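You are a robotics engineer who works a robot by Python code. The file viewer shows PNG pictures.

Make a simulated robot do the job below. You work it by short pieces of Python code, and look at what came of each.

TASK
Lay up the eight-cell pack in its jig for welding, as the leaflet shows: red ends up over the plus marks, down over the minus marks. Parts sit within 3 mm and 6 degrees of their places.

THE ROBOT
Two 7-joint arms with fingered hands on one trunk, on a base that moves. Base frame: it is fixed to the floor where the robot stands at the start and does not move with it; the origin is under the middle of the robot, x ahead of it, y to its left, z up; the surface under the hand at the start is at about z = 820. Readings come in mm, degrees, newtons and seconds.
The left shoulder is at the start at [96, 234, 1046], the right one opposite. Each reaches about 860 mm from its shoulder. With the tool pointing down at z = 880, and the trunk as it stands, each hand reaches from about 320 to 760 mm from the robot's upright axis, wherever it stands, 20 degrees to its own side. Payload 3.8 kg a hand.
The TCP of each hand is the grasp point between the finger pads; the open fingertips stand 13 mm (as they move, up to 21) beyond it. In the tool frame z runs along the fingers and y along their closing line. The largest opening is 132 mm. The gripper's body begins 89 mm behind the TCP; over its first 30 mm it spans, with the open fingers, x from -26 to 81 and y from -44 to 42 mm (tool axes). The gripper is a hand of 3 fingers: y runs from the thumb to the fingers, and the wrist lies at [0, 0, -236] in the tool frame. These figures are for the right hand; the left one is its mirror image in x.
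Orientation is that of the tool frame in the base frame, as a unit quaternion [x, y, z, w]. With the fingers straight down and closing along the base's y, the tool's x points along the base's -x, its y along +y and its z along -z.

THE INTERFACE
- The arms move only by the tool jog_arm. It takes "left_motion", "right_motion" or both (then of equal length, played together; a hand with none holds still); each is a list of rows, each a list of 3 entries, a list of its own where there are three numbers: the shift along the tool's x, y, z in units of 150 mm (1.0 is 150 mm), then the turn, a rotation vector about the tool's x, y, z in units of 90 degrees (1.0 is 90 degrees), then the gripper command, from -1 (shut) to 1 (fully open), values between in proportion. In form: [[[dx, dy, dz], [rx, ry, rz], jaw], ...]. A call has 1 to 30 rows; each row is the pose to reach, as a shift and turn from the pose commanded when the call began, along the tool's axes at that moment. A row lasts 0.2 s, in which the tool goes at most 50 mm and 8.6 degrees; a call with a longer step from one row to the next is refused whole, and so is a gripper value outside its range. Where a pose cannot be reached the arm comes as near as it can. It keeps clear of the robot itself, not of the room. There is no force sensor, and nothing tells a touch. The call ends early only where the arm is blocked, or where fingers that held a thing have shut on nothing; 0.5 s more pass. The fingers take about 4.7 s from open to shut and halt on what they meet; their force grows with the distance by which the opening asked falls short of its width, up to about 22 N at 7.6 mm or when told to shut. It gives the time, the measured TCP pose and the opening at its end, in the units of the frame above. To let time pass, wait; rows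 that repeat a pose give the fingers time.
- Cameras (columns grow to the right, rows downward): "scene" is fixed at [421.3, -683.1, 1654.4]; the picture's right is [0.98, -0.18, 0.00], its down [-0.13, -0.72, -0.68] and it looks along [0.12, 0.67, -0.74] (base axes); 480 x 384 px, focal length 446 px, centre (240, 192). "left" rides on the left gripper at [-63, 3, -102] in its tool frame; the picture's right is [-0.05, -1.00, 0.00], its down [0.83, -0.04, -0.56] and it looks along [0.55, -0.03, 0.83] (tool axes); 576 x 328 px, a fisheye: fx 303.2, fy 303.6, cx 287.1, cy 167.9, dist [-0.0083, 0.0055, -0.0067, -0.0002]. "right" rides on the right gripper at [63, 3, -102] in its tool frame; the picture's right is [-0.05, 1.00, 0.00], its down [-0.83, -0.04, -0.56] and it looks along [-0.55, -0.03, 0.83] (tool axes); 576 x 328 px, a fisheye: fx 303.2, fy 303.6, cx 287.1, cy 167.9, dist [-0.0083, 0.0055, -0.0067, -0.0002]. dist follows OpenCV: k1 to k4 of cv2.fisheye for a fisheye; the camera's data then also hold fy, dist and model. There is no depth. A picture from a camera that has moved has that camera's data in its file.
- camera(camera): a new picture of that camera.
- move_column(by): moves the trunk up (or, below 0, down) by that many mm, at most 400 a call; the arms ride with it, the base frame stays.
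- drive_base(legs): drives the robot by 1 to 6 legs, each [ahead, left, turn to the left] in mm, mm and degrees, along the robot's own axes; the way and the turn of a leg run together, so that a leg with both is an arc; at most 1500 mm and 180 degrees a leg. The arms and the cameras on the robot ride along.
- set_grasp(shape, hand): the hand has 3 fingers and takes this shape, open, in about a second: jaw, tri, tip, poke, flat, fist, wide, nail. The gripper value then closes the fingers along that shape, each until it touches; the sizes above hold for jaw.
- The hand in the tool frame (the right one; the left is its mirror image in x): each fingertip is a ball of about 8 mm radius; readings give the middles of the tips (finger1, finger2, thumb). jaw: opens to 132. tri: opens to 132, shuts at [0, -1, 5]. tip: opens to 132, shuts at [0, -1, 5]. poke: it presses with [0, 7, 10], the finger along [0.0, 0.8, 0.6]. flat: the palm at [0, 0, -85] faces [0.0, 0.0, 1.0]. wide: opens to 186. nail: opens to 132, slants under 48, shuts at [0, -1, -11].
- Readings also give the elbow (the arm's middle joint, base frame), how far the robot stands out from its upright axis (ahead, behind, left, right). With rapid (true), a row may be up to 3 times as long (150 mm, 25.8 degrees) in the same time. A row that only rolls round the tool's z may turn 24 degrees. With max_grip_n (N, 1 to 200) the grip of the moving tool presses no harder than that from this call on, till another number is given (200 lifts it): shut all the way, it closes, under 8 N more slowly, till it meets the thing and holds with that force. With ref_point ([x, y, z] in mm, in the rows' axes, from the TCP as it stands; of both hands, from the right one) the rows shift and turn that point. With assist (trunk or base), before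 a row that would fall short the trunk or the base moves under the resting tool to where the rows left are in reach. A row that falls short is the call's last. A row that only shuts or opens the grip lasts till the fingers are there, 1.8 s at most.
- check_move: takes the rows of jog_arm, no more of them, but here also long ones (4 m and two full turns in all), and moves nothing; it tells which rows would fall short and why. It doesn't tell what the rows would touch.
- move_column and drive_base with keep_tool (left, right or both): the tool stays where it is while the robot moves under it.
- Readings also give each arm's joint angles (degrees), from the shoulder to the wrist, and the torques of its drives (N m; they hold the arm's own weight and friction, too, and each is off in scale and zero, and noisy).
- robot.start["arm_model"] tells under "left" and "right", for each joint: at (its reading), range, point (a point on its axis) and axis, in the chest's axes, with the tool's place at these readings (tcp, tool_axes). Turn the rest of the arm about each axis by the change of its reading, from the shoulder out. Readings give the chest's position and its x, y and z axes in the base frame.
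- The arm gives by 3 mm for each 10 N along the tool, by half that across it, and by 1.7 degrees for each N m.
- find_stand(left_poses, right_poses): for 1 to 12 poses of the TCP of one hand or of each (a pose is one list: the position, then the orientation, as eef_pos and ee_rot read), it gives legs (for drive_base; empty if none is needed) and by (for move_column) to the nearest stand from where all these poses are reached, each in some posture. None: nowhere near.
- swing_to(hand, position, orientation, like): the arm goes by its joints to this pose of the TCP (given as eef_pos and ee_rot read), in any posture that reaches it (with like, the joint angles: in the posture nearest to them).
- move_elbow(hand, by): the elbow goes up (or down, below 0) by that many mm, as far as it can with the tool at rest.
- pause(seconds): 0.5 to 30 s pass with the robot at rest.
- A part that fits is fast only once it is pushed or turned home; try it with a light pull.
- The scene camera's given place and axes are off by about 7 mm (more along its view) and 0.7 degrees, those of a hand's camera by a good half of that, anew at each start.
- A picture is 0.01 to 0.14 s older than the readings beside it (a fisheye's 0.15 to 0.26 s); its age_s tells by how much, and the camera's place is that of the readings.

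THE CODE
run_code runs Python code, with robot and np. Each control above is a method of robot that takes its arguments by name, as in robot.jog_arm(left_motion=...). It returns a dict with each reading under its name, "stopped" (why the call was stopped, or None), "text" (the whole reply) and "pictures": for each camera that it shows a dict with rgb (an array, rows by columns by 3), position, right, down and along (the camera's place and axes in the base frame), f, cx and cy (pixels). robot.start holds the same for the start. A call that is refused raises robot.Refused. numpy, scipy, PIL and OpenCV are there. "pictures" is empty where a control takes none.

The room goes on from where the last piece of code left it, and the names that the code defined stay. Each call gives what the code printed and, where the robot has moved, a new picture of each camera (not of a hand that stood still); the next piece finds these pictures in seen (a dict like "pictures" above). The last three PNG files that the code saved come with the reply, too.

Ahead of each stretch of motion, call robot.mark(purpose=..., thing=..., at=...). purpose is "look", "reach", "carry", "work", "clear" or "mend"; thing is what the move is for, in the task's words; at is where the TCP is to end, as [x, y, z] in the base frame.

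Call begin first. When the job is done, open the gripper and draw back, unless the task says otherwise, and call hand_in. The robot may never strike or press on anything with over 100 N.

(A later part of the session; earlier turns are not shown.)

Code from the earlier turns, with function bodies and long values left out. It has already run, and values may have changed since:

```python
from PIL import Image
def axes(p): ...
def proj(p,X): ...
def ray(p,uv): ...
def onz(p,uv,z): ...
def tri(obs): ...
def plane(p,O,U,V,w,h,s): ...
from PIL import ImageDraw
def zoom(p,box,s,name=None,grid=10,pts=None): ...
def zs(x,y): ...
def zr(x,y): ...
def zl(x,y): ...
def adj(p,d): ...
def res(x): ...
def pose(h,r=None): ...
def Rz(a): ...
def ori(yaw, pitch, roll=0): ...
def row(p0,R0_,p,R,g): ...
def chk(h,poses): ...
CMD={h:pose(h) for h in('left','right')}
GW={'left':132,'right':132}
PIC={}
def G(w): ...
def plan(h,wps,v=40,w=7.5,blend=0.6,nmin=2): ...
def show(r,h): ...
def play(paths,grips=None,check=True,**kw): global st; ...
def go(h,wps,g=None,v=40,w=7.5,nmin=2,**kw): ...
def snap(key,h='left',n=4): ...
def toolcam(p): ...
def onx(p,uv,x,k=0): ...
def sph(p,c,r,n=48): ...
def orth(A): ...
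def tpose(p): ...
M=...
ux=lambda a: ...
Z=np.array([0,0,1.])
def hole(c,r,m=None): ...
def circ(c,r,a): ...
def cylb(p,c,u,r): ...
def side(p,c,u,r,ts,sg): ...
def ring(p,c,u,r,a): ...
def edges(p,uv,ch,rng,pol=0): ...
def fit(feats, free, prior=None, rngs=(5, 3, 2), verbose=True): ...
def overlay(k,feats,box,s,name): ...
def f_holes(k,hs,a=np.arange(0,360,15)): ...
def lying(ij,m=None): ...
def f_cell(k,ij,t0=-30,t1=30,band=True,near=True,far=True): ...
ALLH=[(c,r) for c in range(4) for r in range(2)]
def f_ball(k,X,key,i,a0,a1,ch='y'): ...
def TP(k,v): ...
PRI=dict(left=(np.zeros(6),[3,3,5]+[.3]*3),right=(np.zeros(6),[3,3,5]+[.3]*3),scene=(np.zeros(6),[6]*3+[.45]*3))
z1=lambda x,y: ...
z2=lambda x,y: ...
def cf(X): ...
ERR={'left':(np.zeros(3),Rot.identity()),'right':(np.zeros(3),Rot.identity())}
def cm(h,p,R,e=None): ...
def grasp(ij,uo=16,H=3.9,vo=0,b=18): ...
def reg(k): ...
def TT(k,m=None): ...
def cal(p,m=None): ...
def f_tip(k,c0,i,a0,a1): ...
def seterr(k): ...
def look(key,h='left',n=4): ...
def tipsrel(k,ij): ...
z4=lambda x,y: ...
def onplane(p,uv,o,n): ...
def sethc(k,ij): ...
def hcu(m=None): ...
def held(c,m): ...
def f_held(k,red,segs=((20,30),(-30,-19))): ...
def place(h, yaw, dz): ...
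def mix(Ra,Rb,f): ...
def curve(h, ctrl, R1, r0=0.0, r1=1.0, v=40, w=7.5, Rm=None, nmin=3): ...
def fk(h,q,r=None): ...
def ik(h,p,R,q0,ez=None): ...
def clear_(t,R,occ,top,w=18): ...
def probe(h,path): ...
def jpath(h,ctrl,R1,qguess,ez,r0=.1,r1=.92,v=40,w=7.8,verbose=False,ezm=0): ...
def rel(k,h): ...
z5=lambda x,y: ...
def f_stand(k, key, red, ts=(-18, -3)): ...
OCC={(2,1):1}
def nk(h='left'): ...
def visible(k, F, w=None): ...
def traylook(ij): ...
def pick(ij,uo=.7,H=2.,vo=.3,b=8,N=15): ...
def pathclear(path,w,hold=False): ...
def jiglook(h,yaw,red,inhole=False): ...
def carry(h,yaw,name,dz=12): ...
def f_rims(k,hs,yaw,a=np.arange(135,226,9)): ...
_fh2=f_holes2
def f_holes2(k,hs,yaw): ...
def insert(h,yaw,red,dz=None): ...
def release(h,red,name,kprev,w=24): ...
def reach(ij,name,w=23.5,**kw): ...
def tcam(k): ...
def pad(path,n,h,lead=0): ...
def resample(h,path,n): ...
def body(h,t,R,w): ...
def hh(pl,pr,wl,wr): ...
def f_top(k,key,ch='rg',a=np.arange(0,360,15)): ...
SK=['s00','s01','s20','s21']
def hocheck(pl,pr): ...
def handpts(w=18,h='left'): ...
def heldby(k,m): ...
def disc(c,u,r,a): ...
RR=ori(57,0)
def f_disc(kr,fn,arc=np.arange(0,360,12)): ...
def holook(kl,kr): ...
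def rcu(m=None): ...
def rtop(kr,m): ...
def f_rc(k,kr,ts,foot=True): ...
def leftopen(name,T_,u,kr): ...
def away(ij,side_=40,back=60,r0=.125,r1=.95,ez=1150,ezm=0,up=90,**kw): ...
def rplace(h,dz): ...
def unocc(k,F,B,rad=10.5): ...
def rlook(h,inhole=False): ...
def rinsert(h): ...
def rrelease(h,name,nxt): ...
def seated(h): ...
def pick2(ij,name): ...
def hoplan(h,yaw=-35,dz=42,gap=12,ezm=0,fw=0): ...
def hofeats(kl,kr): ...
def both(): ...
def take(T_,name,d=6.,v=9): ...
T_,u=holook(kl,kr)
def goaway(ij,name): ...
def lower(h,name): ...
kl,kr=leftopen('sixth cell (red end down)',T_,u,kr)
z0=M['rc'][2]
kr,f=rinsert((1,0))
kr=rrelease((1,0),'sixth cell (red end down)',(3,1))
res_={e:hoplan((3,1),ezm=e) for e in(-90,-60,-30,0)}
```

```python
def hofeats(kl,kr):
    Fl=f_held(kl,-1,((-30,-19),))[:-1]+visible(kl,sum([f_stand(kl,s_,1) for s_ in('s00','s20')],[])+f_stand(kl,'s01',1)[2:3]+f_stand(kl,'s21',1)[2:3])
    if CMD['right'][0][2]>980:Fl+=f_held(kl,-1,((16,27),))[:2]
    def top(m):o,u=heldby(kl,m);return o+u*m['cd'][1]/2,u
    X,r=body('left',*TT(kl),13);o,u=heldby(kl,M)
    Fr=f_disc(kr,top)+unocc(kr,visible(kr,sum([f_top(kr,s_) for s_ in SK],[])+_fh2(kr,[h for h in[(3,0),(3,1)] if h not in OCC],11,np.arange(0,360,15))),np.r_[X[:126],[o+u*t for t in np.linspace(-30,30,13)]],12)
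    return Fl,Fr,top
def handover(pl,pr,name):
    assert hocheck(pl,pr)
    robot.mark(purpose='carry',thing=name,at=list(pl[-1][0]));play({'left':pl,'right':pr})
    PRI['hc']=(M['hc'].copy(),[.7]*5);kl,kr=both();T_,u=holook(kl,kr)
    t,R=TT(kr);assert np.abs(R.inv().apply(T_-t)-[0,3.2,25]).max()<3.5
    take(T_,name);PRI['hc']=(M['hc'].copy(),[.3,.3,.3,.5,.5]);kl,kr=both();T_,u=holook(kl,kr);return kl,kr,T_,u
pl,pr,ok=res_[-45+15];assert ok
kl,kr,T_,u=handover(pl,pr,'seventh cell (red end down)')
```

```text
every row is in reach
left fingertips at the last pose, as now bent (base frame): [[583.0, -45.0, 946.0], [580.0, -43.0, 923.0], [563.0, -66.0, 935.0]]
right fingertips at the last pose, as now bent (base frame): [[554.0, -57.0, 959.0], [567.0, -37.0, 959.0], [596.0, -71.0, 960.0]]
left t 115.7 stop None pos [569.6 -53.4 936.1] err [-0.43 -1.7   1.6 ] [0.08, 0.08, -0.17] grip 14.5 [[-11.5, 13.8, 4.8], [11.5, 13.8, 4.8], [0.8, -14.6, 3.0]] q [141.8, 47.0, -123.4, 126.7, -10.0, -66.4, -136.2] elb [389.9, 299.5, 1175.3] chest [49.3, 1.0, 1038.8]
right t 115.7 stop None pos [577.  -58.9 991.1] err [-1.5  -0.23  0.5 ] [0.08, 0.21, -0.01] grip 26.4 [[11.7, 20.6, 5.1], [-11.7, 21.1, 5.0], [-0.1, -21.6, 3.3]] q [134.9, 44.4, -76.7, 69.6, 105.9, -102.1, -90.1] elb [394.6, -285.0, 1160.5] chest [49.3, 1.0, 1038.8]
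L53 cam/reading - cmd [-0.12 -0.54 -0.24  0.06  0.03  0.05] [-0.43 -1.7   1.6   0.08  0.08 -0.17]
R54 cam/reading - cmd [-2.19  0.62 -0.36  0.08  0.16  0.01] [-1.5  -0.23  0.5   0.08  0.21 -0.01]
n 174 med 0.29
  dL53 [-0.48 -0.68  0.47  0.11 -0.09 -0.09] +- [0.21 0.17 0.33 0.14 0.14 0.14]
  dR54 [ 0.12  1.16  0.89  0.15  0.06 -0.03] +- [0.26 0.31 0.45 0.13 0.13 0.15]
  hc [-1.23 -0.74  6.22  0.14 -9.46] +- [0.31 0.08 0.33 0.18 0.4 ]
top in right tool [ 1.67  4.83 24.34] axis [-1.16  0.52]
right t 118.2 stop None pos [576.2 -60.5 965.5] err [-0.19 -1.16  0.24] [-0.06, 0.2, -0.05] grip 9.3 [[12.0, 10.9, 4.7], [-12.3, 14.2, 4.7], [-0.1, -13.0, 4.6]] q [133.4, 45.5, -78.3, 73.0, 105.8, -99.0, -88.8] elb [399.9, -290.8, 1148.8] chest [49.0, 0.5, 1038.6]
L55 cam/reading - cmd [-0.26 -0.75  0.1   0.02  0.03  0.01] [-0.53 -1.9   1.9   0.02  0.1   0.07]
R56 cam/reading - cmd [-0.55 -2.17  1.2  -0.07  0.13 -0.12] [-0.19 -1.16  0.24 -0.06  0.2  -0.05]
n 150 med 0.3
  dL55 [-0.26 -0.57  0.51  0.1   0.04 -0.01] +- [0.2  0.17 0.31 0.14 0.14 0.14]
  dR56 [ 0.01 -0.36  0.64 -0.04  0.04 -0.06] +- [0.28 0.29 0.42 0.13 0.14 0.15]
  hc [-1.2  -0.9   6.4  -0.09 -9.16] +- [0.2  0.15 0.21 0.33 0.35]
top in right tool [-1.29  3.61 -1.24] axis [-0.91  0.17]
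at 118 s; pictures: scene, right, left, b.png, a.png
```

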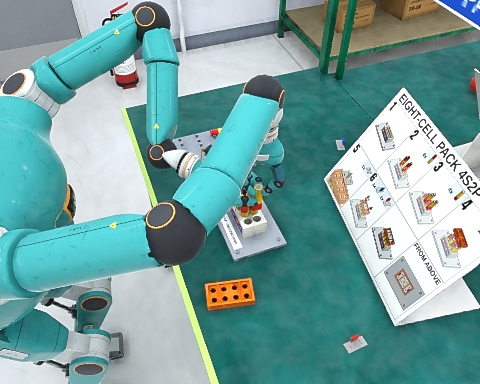

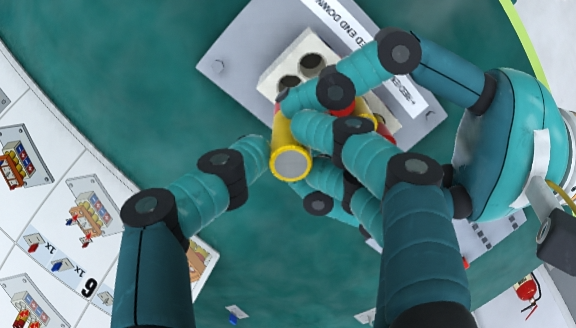

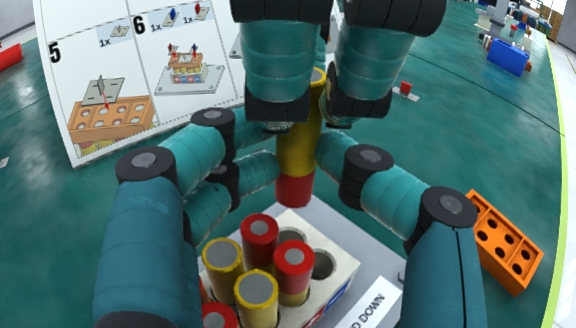

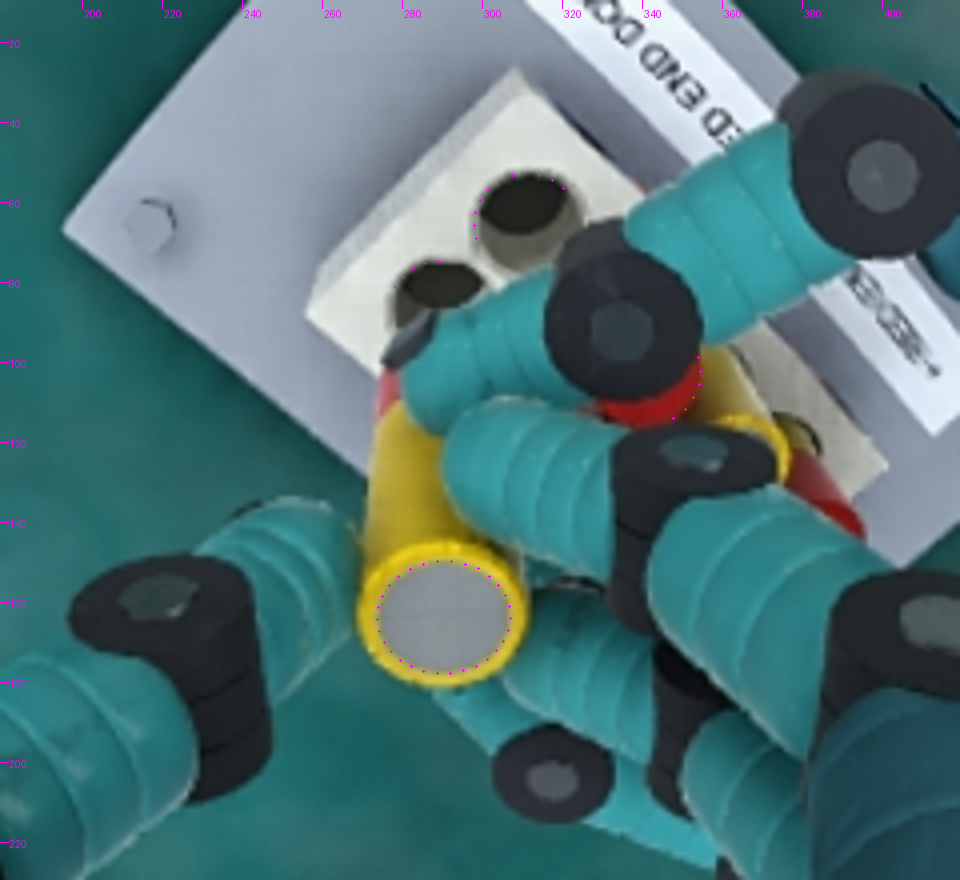

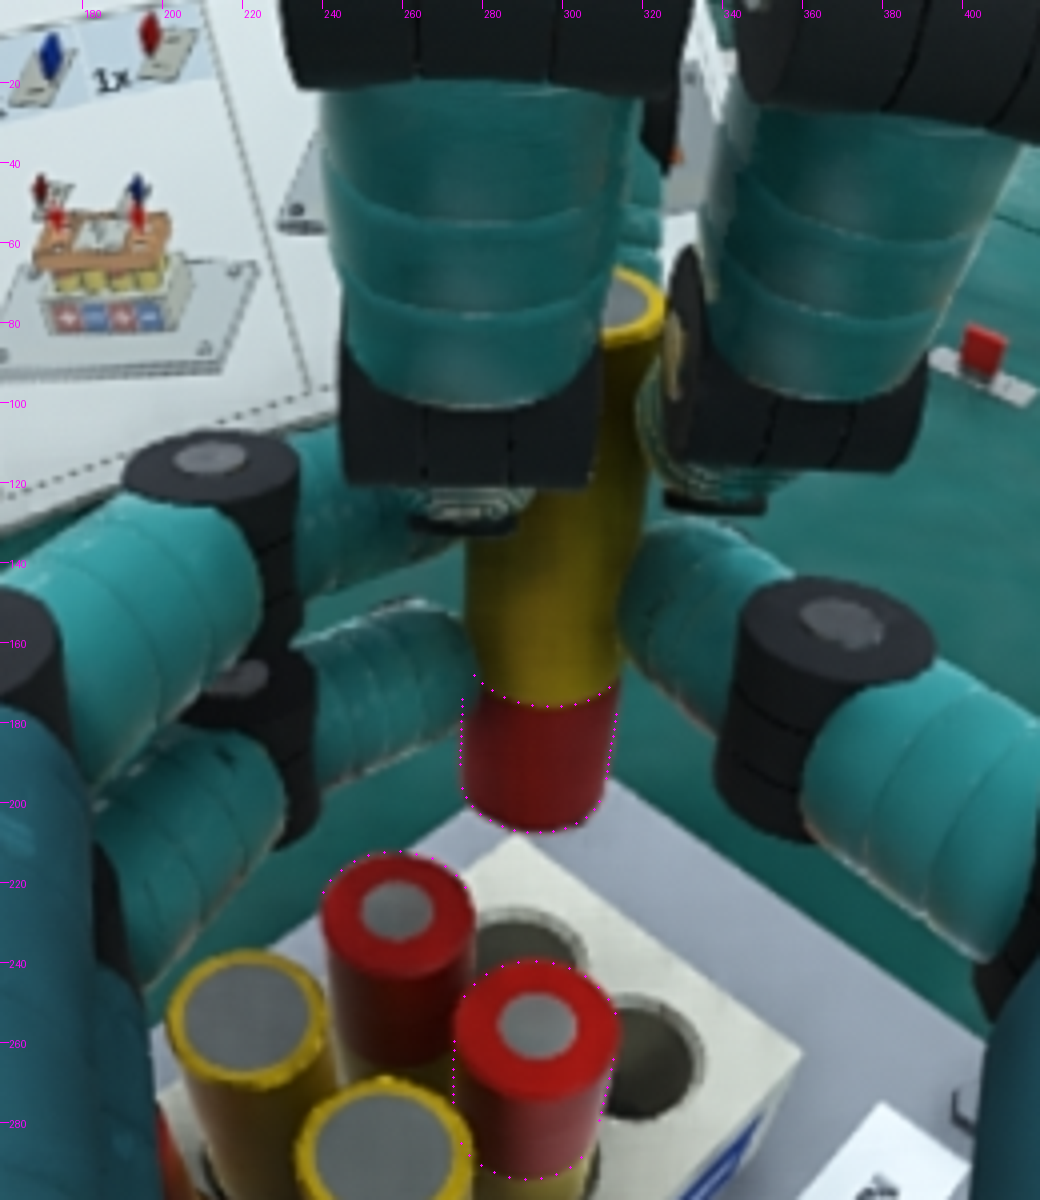

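```python
def jf(a,b,z,m=None):
    m=m or M;j=m['jig'];return j[:3]+np.multiply.outer(a,ux(j[3]-90))+np.multiply.outer(b,ux(j[3]))+np.multiply.outer(z,Z)
M['plate']=np.array([99.,64.5,-32.3]);PRI['plate']=(M['plate'].copy(),[2,2,1]);M['blk']=np.array([51.5,28.5]);PRI['blk']=(M['blk'].copy(),[2,2])
def f_blk(k):
    o=np.ones(14);l=np.linspace(-1,1,14)
    return [(k,lambda c,m:jf(o*m['plate'][0],l*55,o*m['plate'][2],m),'y'),(k,lambda c,m:jf(50+l*45,o*m['plate'][1],o*m['plate'][2],m),'y'),(k,lambda c,m:jf(35+l*14,o*m['blk'][1],o*1.1,m),'y')]
fit(f_blk('R38')+f_blk('R48')+f_blk('R36')+f_blk('R42')+f_blk('R50'),['plate','blk'],PRI,(4,2))
def leftopen(name,T_,u,kr):
    t,R=TT(kr);a=R.inv().apply(-u);M['rc']=np.r_[R.inv().apply(T_-t),np.degrees(np.arctan(a[:2]/a[2]))];PRI['rc']=(M['rc'].copy(),[.7,.7,.7,2,2]);print(M['rc'])
    robot.mark(purpose='clear',thing=name,at=list(CMD['left'][0]));play({'left':[CMD['left']]},{'left':30})
    kl,kr=both()
    Fl=f_rc(kl,kr,(-62,-25))+visible(kl,f_stand(kl,'s20',1)+f_stand(kl,'s21',1)[2:3])
    Fr=f_disc(kr,lambda m:rtop(kr,m))+visible(kr,f_blk(kr))
    fit(Fl+Fr,['d'+kl,'d'+kr,'rc'],PRI,(6,3,2));seterr(kr)
    overlay(kl,Fl,(160,0,420,300),4,'c.png');return kl,kr
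def rlook(h,inhole=False):
    k=nk('right');look(k,'right');M['d'+k][:3]+=[1.3,.4,.3];o,u=rtop(k,M);Bc=[o-u*t for t in np.linspace(3,61,15)]
    Fh=unocc(k,visible(k,f_blk(k)+_fh2(k,[a for a in ALLH if a not in OCC],11,np.arange(0,360,12))),Bc+[hole(*a)+Z*t for a in OCC for t in np.linspace(2,35,9)])
    Fs=unocc(k,visible(k,sum([f_top(k,s_) for s_ in SK],[])),Bc)
    Fc=f_disc(k,lambda m:rtop(k,m))+visible(k,f_rc(k,k,(-60 if not inhole else -40,-12),not inhole))
    PRI['rc']=(M['rc'].copy(),[.3,.3,.3,.5,.5] if not inhole else [.5,.5,1,2,2]);fit(Fh+Fs+Fc,['d'+k,'rc'],PRI,(4,2,2));seterr(k)
    o,u=rtop(k,M);f=o-u*M['cd'][1]-hole(*h);print('foot-hole',f,'tilt',np.degrees(u[:2]));overlay(k,Fh+Fs+Fc,(170,0,390,200),5,'b.png');return k,f
kl,kr=leftopen('seventh cell (red end down)',T_,u,kr)
assert abs(M['rc'][2]+1)<2
goaway((1,0),'eighth cell (red end down)')
kr,f=lower((3,1),'seventh cell (red end down)')
```

```text
n 101 med 0.11
  plate [ 99.32  64.5  -32.64] +- [0.28 2.   0.92]
  blk [51.5  28.93] +- [2.  0.1]
[-1.29  3.61 -1.24 -0.5  -0.74]
left t 119.4 stop None pos [569.4 -53.5 936.4] err [-0.63 -1.8   1.9 ] [0.08, 0.08, -0.17] grip 30.1 [[-11.7, 23.2, 4.8], [12.8, 22.9, 5.7], [0.6, -23.7, 2.9]] q [142.1, 47.1, -123.4, 126.8, -9.9, -66.3, -136.2] elb [386.2, 301.2, 1174.7] chest [49.0, 0.5, 1038.6]
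L57 cam/reading - cmd [-0.36 -0.63  0.08  0.03  0.03  0.01] [-0.63 -1.8   1.9   0.08  0.08 -0.17]
R58 cam/reading - cmd [-0.41 -2.24  1.03 -0.05  0.11 -0.13] [-0.09 -1.16  0.14 -0.06  0.2  -0.05]
n 142 med 0.21
  dL57 [-0.34 -0.67  0.72  0.08  0.02 -0.08] +- [0.23 0.22 0.36 0.14 0.14 0.15]
  dR58 [ 0.28 -0.7   0.51  0.    0.03 -0.05] +- [0.32 0.32 0.42 0.12 0.13 0.15]
  rc [-1.73  4.44 -1.62  0.94 -2.96] +- [0.26 0.13 0.39 0.35 0.46]
(1, 0) 28 1150 -20 19 5.3 5.8 5 every row is in reach ['every row is in reach', 'every row is in reach']
left t 123.6 stop None pos [541.1 300.1 866.8] err [-0.68 -1.31  1.64] [0.03, 0.18, -0.14] grip 23.1 [[-12.1, 18.7, 5.3], [12.0, 20.4, 4.9], [0.6, -21.6, 4.1]] q [143.0, 74.4, -120.6, 87.8, -58.1, 78.8, -49.2] elb [315.2, 434.8, 1177.8] chest [48.7, 0.5, 1039.4]
R59 cam/reading - cmd [-0.53 -1.97  1.01 -0.07  0.11 -0.12] [-0.09 -0.86  0.14 -0.06  0.2  -0.05]
n 151 med 0.2
  dR59 [ 0.49 -0.89  0.45 -0.05 -0.03 -0.03] +- [0.24 0.27 0.41 0.13 0.13 0.14]
  rc [-1.66  4.42 -1.55  0.06 -2.56] +- [0.18 0.12 0.25 0.22 0.22]
foot-hole [ 2.06 -2.28 42.37] tilt [-2.2   1.64]
right t 124.9 stop None pos [576.4 -59.4 929.6] err [-0.32 -0.56 -0.15] [0.17, 0.06, -0.06] grip 9.1 [[11.6, 8.9, 4.8], [-12.3, 14.2, 4.7], [-0.4, -11.4, 4.3]] q [128.9, 45.7, -77.8, 74.1, 105.4, -95.9, -89.1] elb [404.0, -299.1, 1126.9] chest [48.8, 0.3, 1039.4]
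R60 cam/reading - cmd [-0.75 -0.18  0.58  0.21  0.02 -0.18] [-0.32 -0.56 -0.15  0.17  0.06 -0.06]
n 127 med 0.29
  dR60 [ 1.11  0.31  0.83  0.13 -0.14 -0.1 ] +- [0.22 0.24 0.42 0.14 0.14 0.14]
  rc [-1.56  4.39 -1.57 -0.   -2.49] +- [0.18 0.12 0.25 0.2  0.21]
foot-hole [0.7 1.4 7.4] tilt [-0.08 -0.27]
at 125 s; pictures: scene, right, left, c.png, b.png
```

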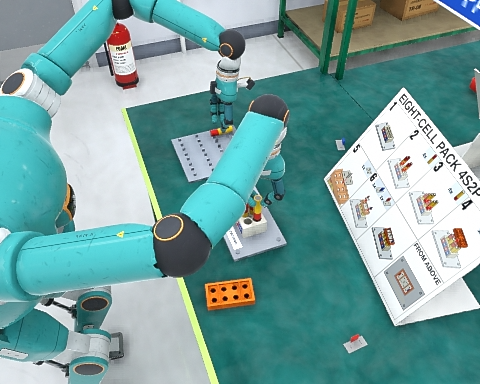

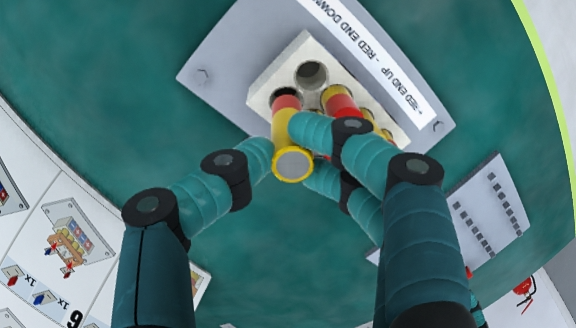

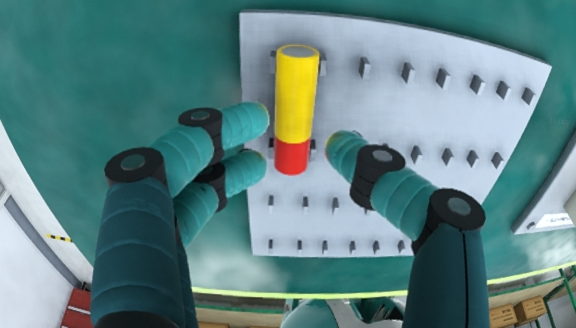

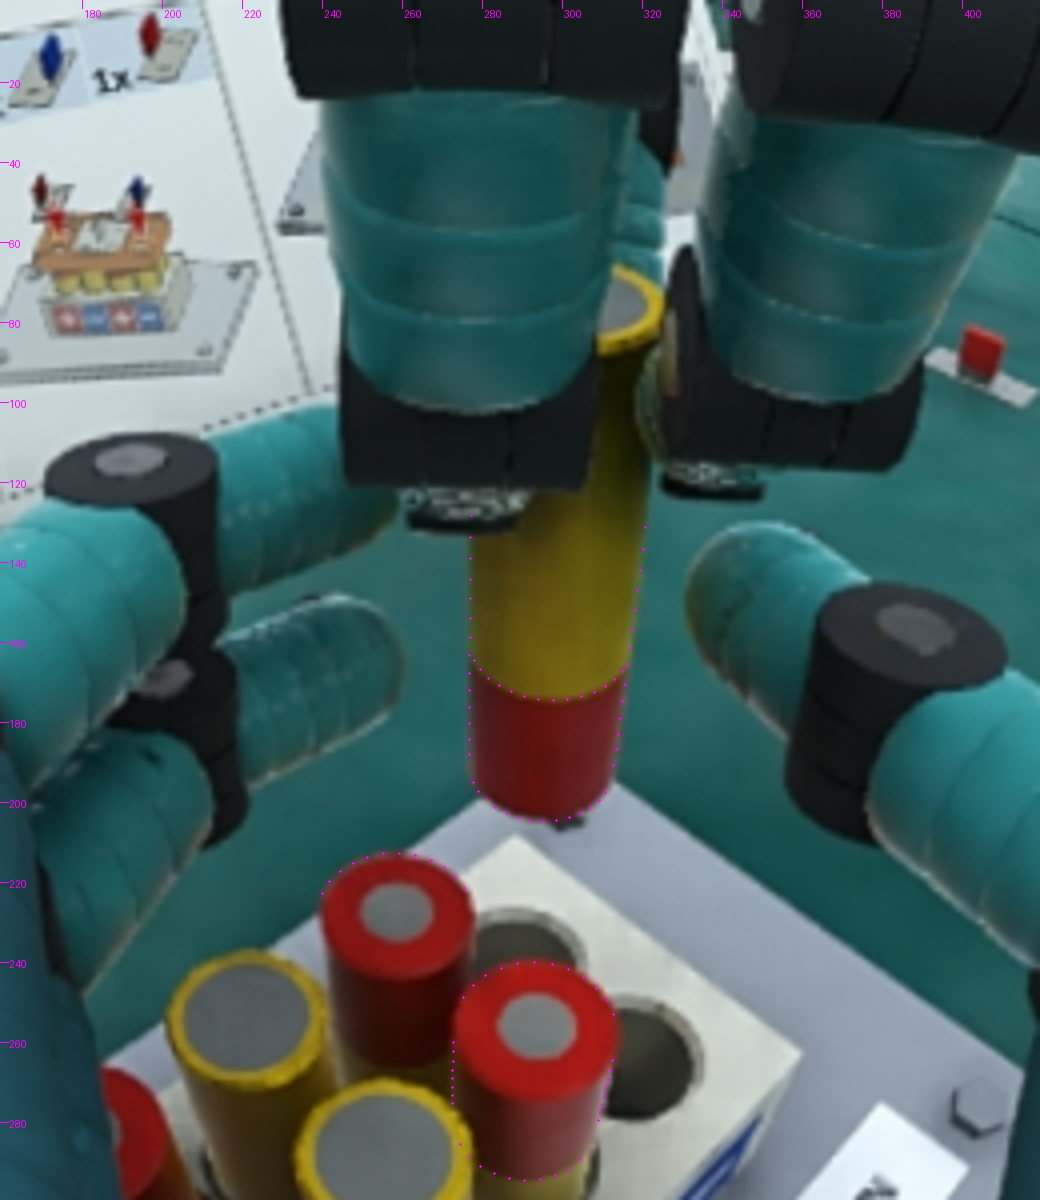

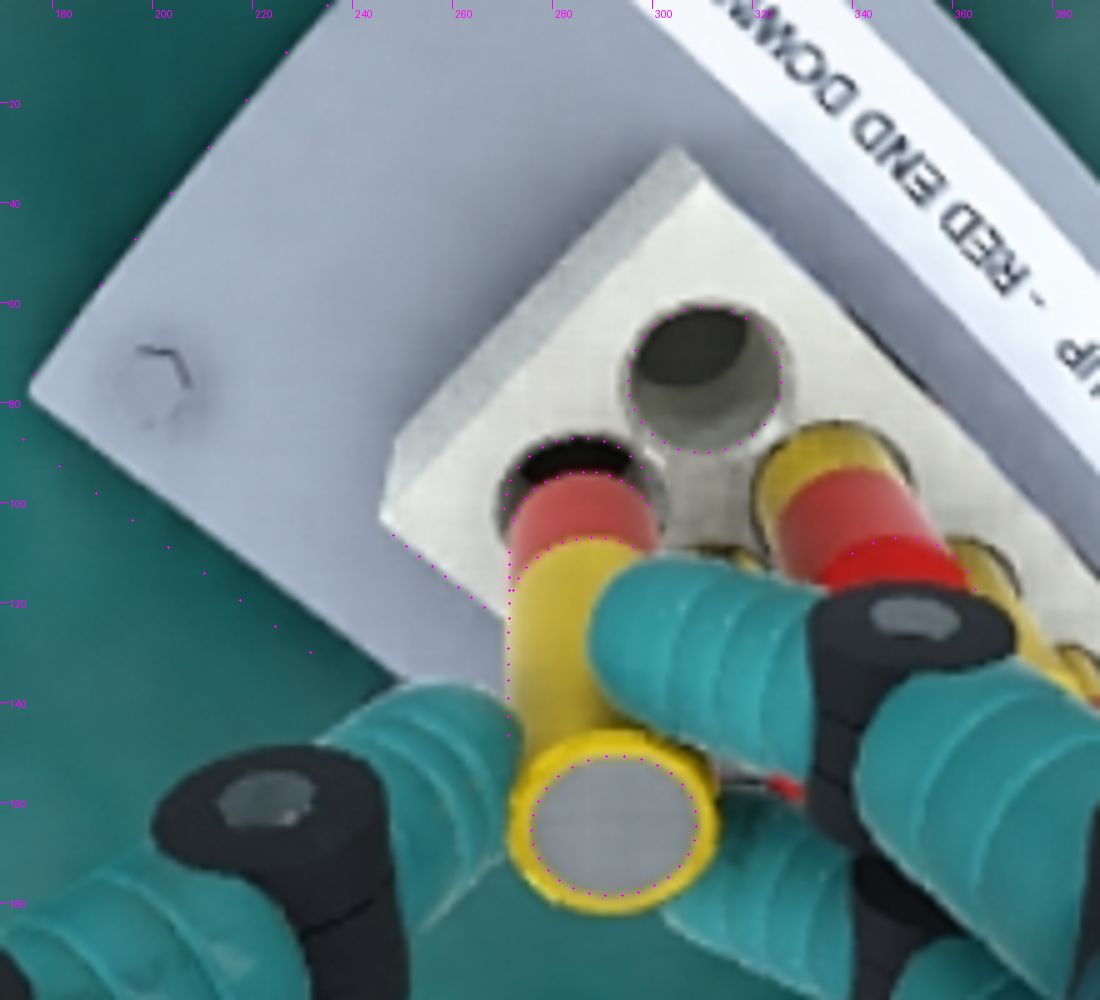

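```python
z0=M['rc'][2];kr,f=rinsert((3,1));assert f[2]<-6 and abs(M['rc'][2]-z0)<1.5 and np.abs(f[:2]).max()<1.5
kr=rrelease((3,1),'seventh cell (red end down)',(3,0));assert abs(M['s31'][2]-898)<4
pick2((1,0),'eighth cell (red end down)')
res_={e:hoplan((3,0),ezm=e) for e in(-90,-60,-30,0)}
```

```text
dz -8.586159602566909
right t 126.2 stop None pos [574.6 -60.  914. ] err [-1.52 -0.05  0.22] [-0.07, -0.04, -0.12] grip 7.9 [[12.4, 10.9, 5.4], [-12.3, 14.2, 4.7], [-0.4, -11.4, 4.3]] q [127.5, 45.7, -78.1, 75.2, 104.3, -94.9, -88.6] elb [404.0, -300.6, 1118.8] chest [48.8, 0.3, 1039.4]
R61 cam/reading - cmd [-1.18 -0.23  0.84 -0.05 -0.04 -0.28] [-1.52 -0.05  0.22 -0.07 -0.04 -0.12]
n 80 med 0.21
  dR61 [-0.73 -0.26  0.56 -0.09 -0.04 -0.15] +- [0.33 0.27 0.45 0.14 0.15 0.15]
  rc [-1.27  4.46 -1.62 -0.6  -1.95] +- [0.35 0.13 0.56 0.39 0.35]
foot-hole [-2.31 -0.12 -8.8 ] tilt [ 0.23 -0.58]
Traceback (most recent call last):
  File "code56", line 2, in <module>
    z0=M['rc'][2];kr,f=rinsert((3,1));assert f[2]<-6 and abs(M['rc'][2]-z0)<1.5 and np.abs(f[:2]).max()<1.5
                                             ^^^^^^^^^^^^^^^^^^^^^^^^^^^^^^^^^^^^^^^^^^^^^^^^^^^^^^^^^^^^^^
AssertionError
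at 126 s; pictures: scene, right, b.png
```

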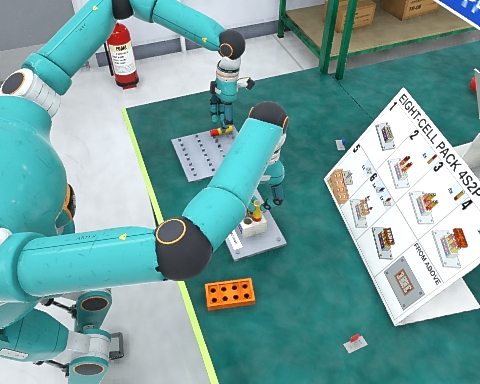

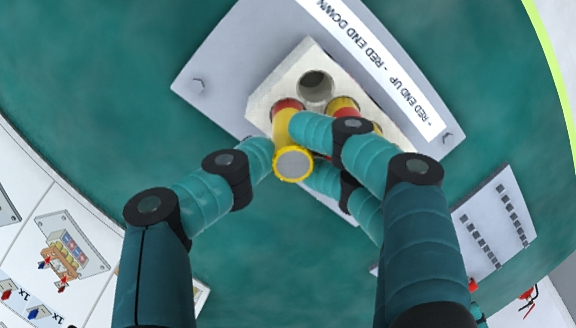

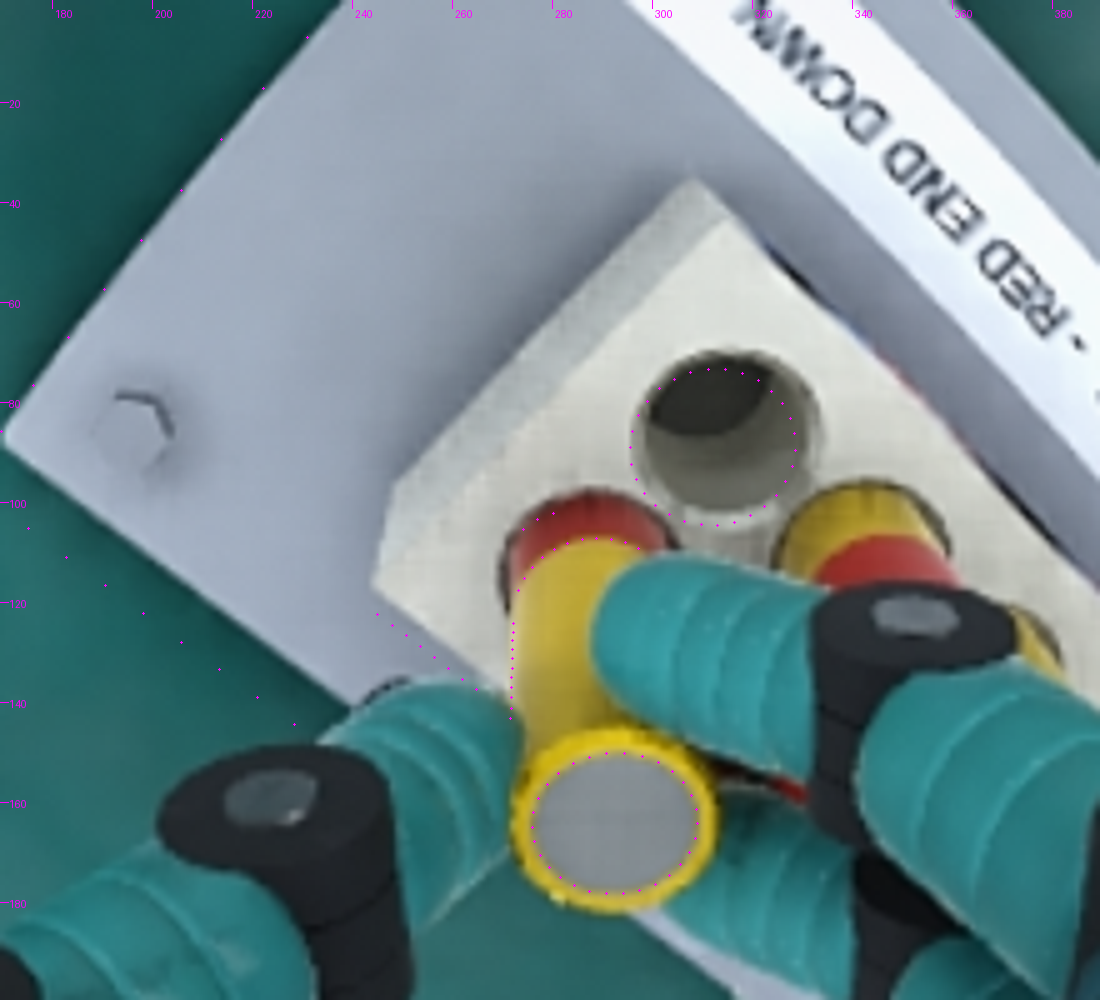

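```python
# PRI['d..'] shares its array with nothing: give right-hand pictures their measured offset in the prior too
_look=look
def look(key,h='left',n=4):
    p=_look(key,h,n)
    if h=='right':PRI['d'+key]=(PRI['d'+key][0]+[1.3,.4,.3,0,0,0],[.8]*3+[.15]*3)
    return p
M['plate'][1]=60;PRI['plate']=(M['plate'].copy(),[2,2,.5]);fit(f_blk('R38')+f_blk('R48')+f_blk('R36')+f_blk('R42')+f_blk('R50'),['plate','blk'],PRI,(4,2))
kr,f=rlook((3,1),True);assert f[2]<-6 and np.abs(f[:2]).max()<1.5
kr=rrelease((3,1),'seventh cell (red end down)',(3,0));assert abs(M['s31'][2]-898)<4
pick2((1,0),'eighth cell (red end down)')
res_={e:hoplan((3,0),ezm=e) for e in(-90,-60,-30,0)}
```

```text
n 171 med 0.1
  plate [ 99.34  59.15 -32.71] +- [0.22 0.24 0.47]
  blk [51.5  28.93] +- [2.  0.1]
R62 cam/reading - cmd [-1.18 -0.23  0.84 -0.05 -0.04 -0.28] [-1.52 -0.05  0.22 -0.07 -0.04 -0.12]
n 105 med 0.19
  dR62 [ 1.28  0.09  1.01 -0.08 -0.1  -0.1 ] +- [0.26 0.27 0.53 0.14 0.14 0.14]
  rc [-1.1   4.49 -1.86 -0.71 -1.91] +- [0.35 0.12 0.56 0.39 0.36]
foot-hole [-0.32  0.22 -8.11] tilt [ 0.14 -0.7 ]
right t 128.7 stop None pos [ 553.3  -61.9 1019. ] err [-1.23 -0.22  1.  ] [0.25, 0.26, -0.13] grip 25.0 [[13.0, 20.8, 5.3], [-12.4, 20.7, 5.3], [0.4, -21.9, 3.5]] q [137.6, 47.1, -75.6, 74.1, 109.0, -104.1, -86.5] elb [387.3, -294.2, 1175.0] chest [49.8, 0.4, 1038.4]
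R63 cam/reading - cmd [-3.05  0.56  2.56  0.24  0.23 -0.12] [-1.23 -0.22  1.    0.25  0.26 -0.13]
n 65 med 0.22
  dR63 [-0.68 -0.05  1.24  0.11  0.2  -0.05] +- [0.36 0.4  0.68 0.14 0.14 0.14]
n 30 med 0.1
  s31 [574.37 -55.83 896.48] +- [0.31 0.3  1.19]
top-hole [-0.1   0.15 35.26]
L64 cam/reading - cmd [-0.07  0.08  0.7   0.01  0.07 -0.12] [-0.58 -1.71  1.84  0.04  0.07 -0.14]
n 47 med 0.21
  dL64 [ 0.01 -1.01  0.35 -0.    0.03 -0.12] +- [0.28 0.14 0.36 0.15 0.15 0.14]
n 47 med 0.2
  c10 [542.41 301.16  10.86] +- [0.17 0.11 0.28]
tips u,v,H [[10.6, 18.0, 22.4], [-13.2, 19.8, 26.1], [-2.0, -22.2, 25.3]]
left t 131.4 stop None pos [542.5 301.5 843.8] err [ 0.6  -0.64  1.13] [0.08, 0.1, 0.17] grip 13.2 [[-11.5, 12.6, 4.5], [12.8, 13.1, 4.9], [-1.3, -15.6, 4.1]] q [142.0, 73.7, -122.9, 88.3, -58.1, 75.2, -49.2] elb [318.0, 430.6, 1167.9] chest [49.7, 0.4, 1038.1]
L65 cam/reading - cmd [0.56 0.2  0.4  0.05 0.12 0.17] [ 0.6  -0.64  1.13  0.08  0.1   0.17]
n 33 med 0.39
  dL65 [0.06 0.41 0.15 0.05 0.07 0.08] +- [0.25 0.17 0.32 0.15 0.15 0.14]
tips u,v,H [[10.5, 14.1, 0.6], [-13.6, 14.5, 3.6], [0.6, -14.1, 2.4]]
hc [-1.1  -1.46  6.52 -0.2  -8.03]
-90 0 23 12.5 24.4 4 True ['every row is in reach', 'left hand would fall short: row 24 (row 24: joint 1, 3, 7 at its end (1 is at the shoulder']
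-60 0 22 12.5 24.4 4 True ['every row is in reach', 'left hand would fall short: row 23 (row 23: joint 1, 3, 7 at its end (1 is at the shoulder']
-30 0 21 12.5 24.4 4 True ['every row is in reach', 'left hand would fall short: row 22 (row 22: joint 1, 3, 7 at its end (1 is at the shoulder']
0 0 20 12.5 24.4 4 True ['every row is in reach', 'left hand would fall short: row 21 (row 21: joint 1, 3, 7 at its end (1 is at the shoulder']
at 131 s; pictures: scene, right, left, b.png, c.png, a.png
```

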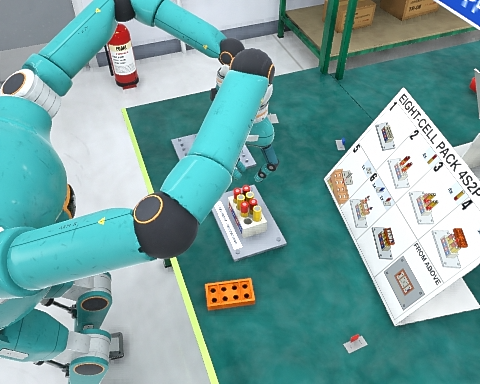

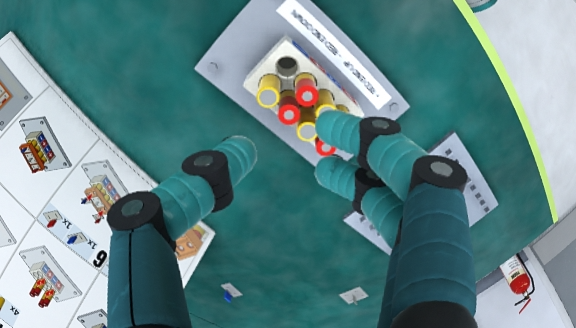

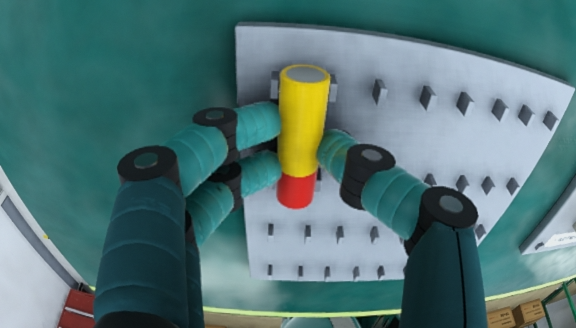

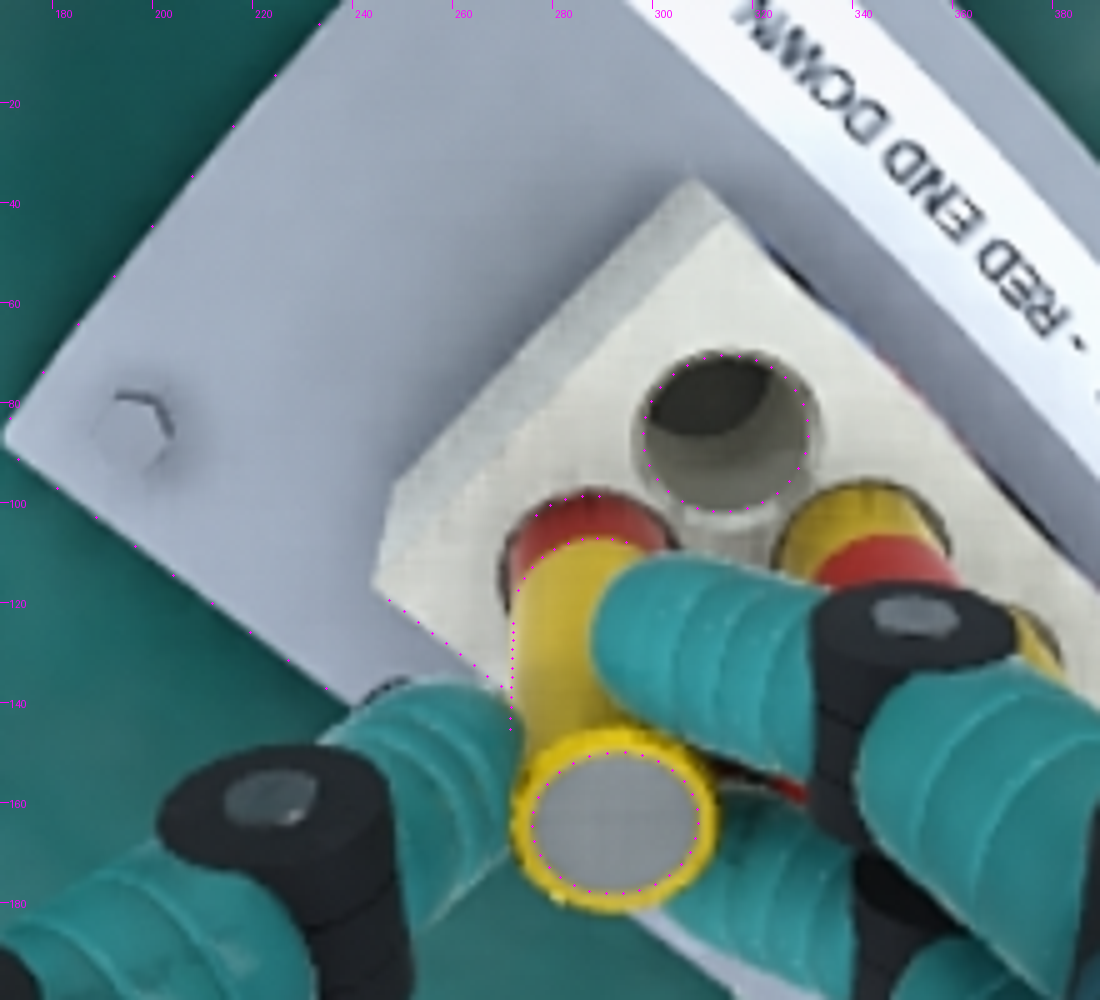

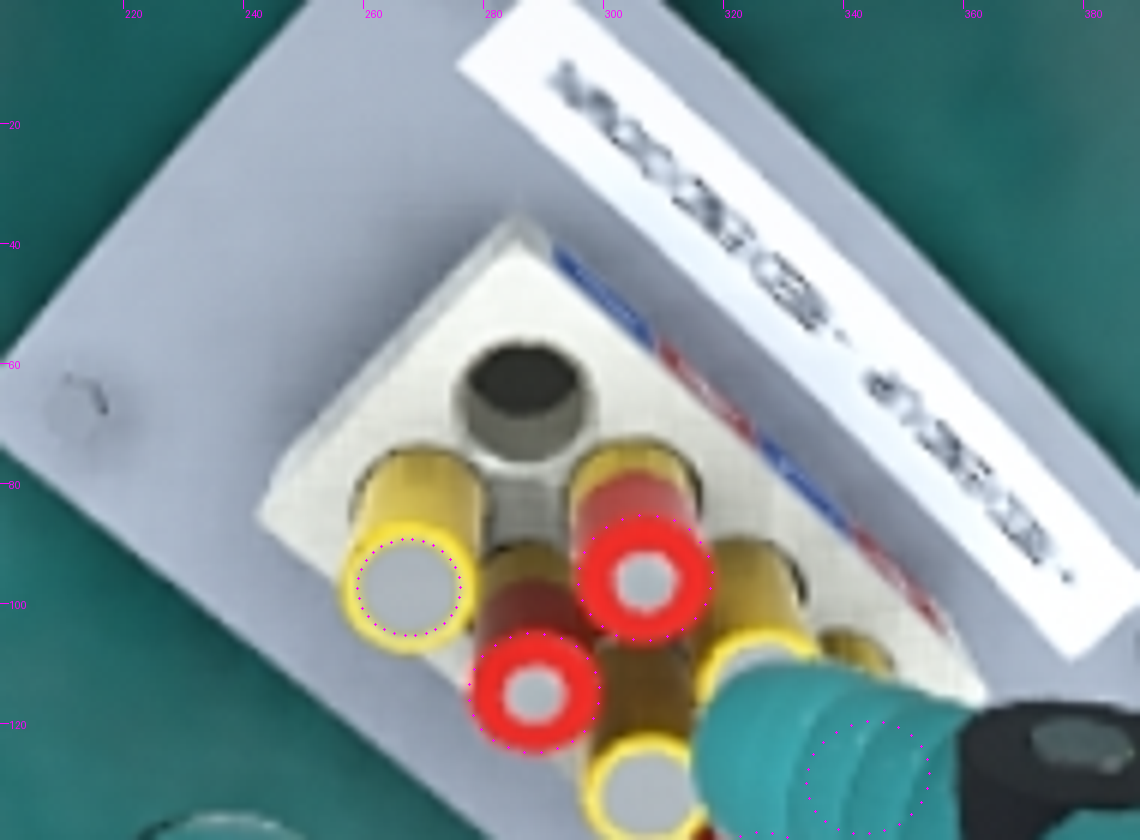

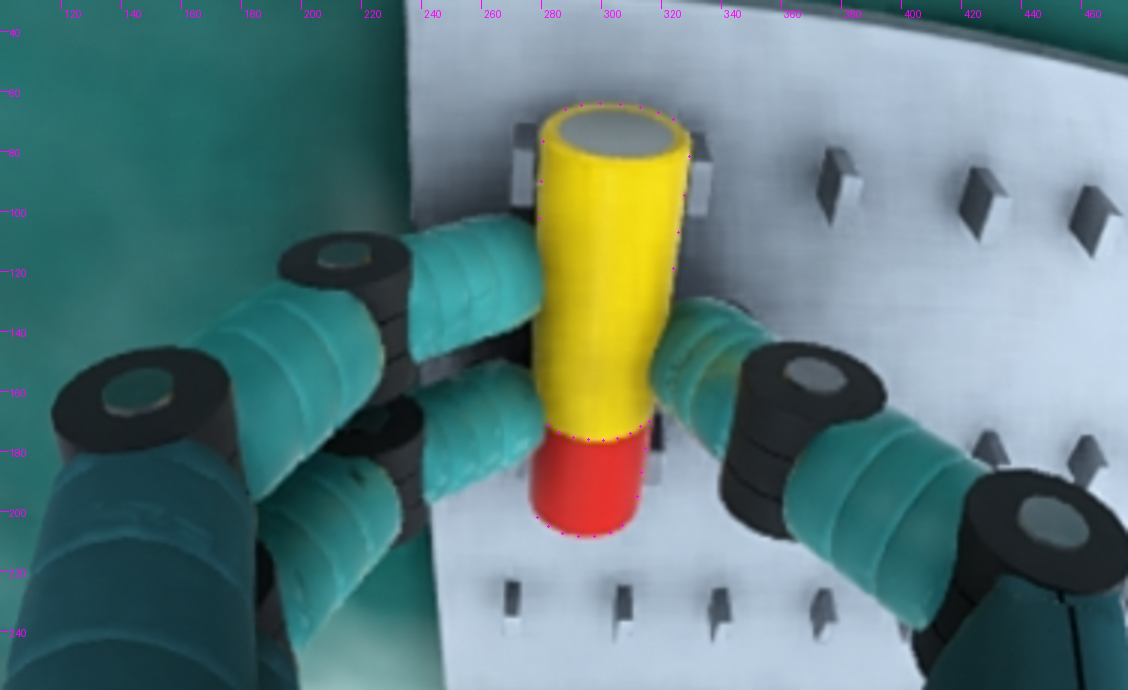

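```python
_hf=hofeats
def hofeats(kl,kr):
    Fl,Fr,top=_hf(kl,kr);return Fl,Fr+visible(kr,f_blk(kr)[:2]),top
ERR['right']=(np.array([.4,0,.8]),ERR['right'][1])
pl,pr,ok=res_[-30];assert ok
kl,kr,T_,u=handover(pl,pr,'eighth cell (red end down)')
def sheet(X,keys,name,r=22,s=8,pts=None):
    im=Image.new('RGB',(2*r*s*min(5,len(keys)),2*r*s*((len(keys)+4)//5)))
    for i,k in enumerate(keys):
        c=cal(PIC[k]);u0,v0=proj(c,X[i] if np.ndim(X)==2 else X).round().astype(int)
        z=zoom(PIC[k],(u0-r,v0-r,u0+r,v0+r),s,None,10,None if pts is None else proj(c,pts[i] if isinstance(pts,list) else pts));ImageDraw.Draw(z).text((5,2*r*s-14),k,fill=(255,255,0));im.paste(z,(2*r*s*(i%5),2*r*s*(i//5)))
    im.save(name)
sheet([[700,349,824]]*5+[[866,197,824]]*5+[[705,-362,824]]*5,['S0','R29','R38','R42','R50']+['S0','L5','L28','R38','R50']+['S0','R0','R26','R29','L28'],'c.png')
```

```text
every row is in reach
left fingertips at the last pose, as now bent (base frame): [[560.0, -49.0, 946.0], [558.0, -47.0, 923.0], [541.0, -71.0, 935.0]]
right fingertips at the last pose, as now bent (base frame): [[531.0, -61.0, 959.0], [544.0, -40.0, 959.0], [573.0, -74.0, 960.0]]
left t 135.9 stop None pos [547.2 -55.7 934.2] err [-1.15 -0.46 -0.3 ] [-0.01, 0.07, 0.12] grip 13.1 [[-11.5, 12.6, 4.5], [12.8, 13.1, 4.9], [-1.3, -15.6, 4.1]] q [143.3, 44.6, -124.5, 130.2, -8.8, -71.5, -134.8] elb [387.7, 284.3, 1174.6] chest [49.7, 0.4, 1038.6]
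right t 135.9 stop None pos [554.9 -61.5 992.1] err [-0.9   0.51  1.43] [0.07, 0.05, -0.18] grip 25.0 [[13.0, 20.8, 5.3], [-12.4, 20.7, 5.3], [0.4, -21.9, 3.5]] q [134.9, 47.8, -75.7, 77.6, 107.2, -101.4, -85.2] elb [389.9, -302.3, 1159.4] chest [49.7, 0.4, 1038.6]
L66 cam/reading - cmd [-0.   -1.34 -0.51  0.08  0.09  0.09] [-1.15 -0.46 -0.3  -0.01  0.07  0.12]
R67 cam/reading - cmd [-1.75  0.27  2.15  0.07 -0.05 -0.06] [-0.9   0.51  1.43  0.07  0.05 -0.18]
n 157 med 0.21
  dL66 [-0.7  -0.76 -0.88  0.01  0.09  0.1 ] +- [0.25 0.17 0.36 0.14 0.14 0.15]
  dR67 [ 0.63  0.6   2.25 -0.01 -0.12 -0.05] +- [0.4  0.38 0.67 0.12 0.11 0.14]
  hc [-0.89 -1.81  6.94  0.46 -8.46] +- [0.35 0.1  0.38 0.22 0.45]
top in right tool [ 1.92  3.72 27.51] axis [0.11 0.77]
right t 138.6 stop None pos [553.2 -61.7 962.9] err [-1.44  1.81  0.75] [0.14, 0.09, -0.07] grip 8.0 [[11.4, 11.5, 5.0], [-11.9, 12.2, 6.3], [0.1, -13.1, 4.2]] q [132.9, 48.7, -77.5, 80.5, 106.8, -98.1, -84.4] elb [392.5, -309.4, 1147.8] chest [49.8, 0.4, 1038.1]
L68 cam/reading - cmd [-0.1  -1.25 -0.52  0.04  0.13  0.05] [-1.25 -0.36 -0.3  -0.01  0.07  0.12]
R69 cam/reading - cmd [-2.24  1.13  0.67  0.18  0.12  0.02] [-1.44  1.81  0.75  0.14  0.09 -0.07]
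n 140 med 0.2
  dL68 [-1.02 -0.76 -0.65 -0.04  0.09  0.1 ] +- [0.24 0.17 0.34 0.14 0.14 0.15]
  dR69 [ 0.41  0.68  0.71  0.04  0.06 -0.  ] +- [0.37 0.32 0.59 0.13 0.11 0.14]
  hc [-0.92 -1.85  6.94  0.43 -8.88] +- [0.21 0.16 0.23 0.34 0.37]
top in right tool [ 0.15  3.7  -2.79] axis [-0.25  1.04]
at 139 s; pictures: scene, right, left, b.png, a.png, c.png
```

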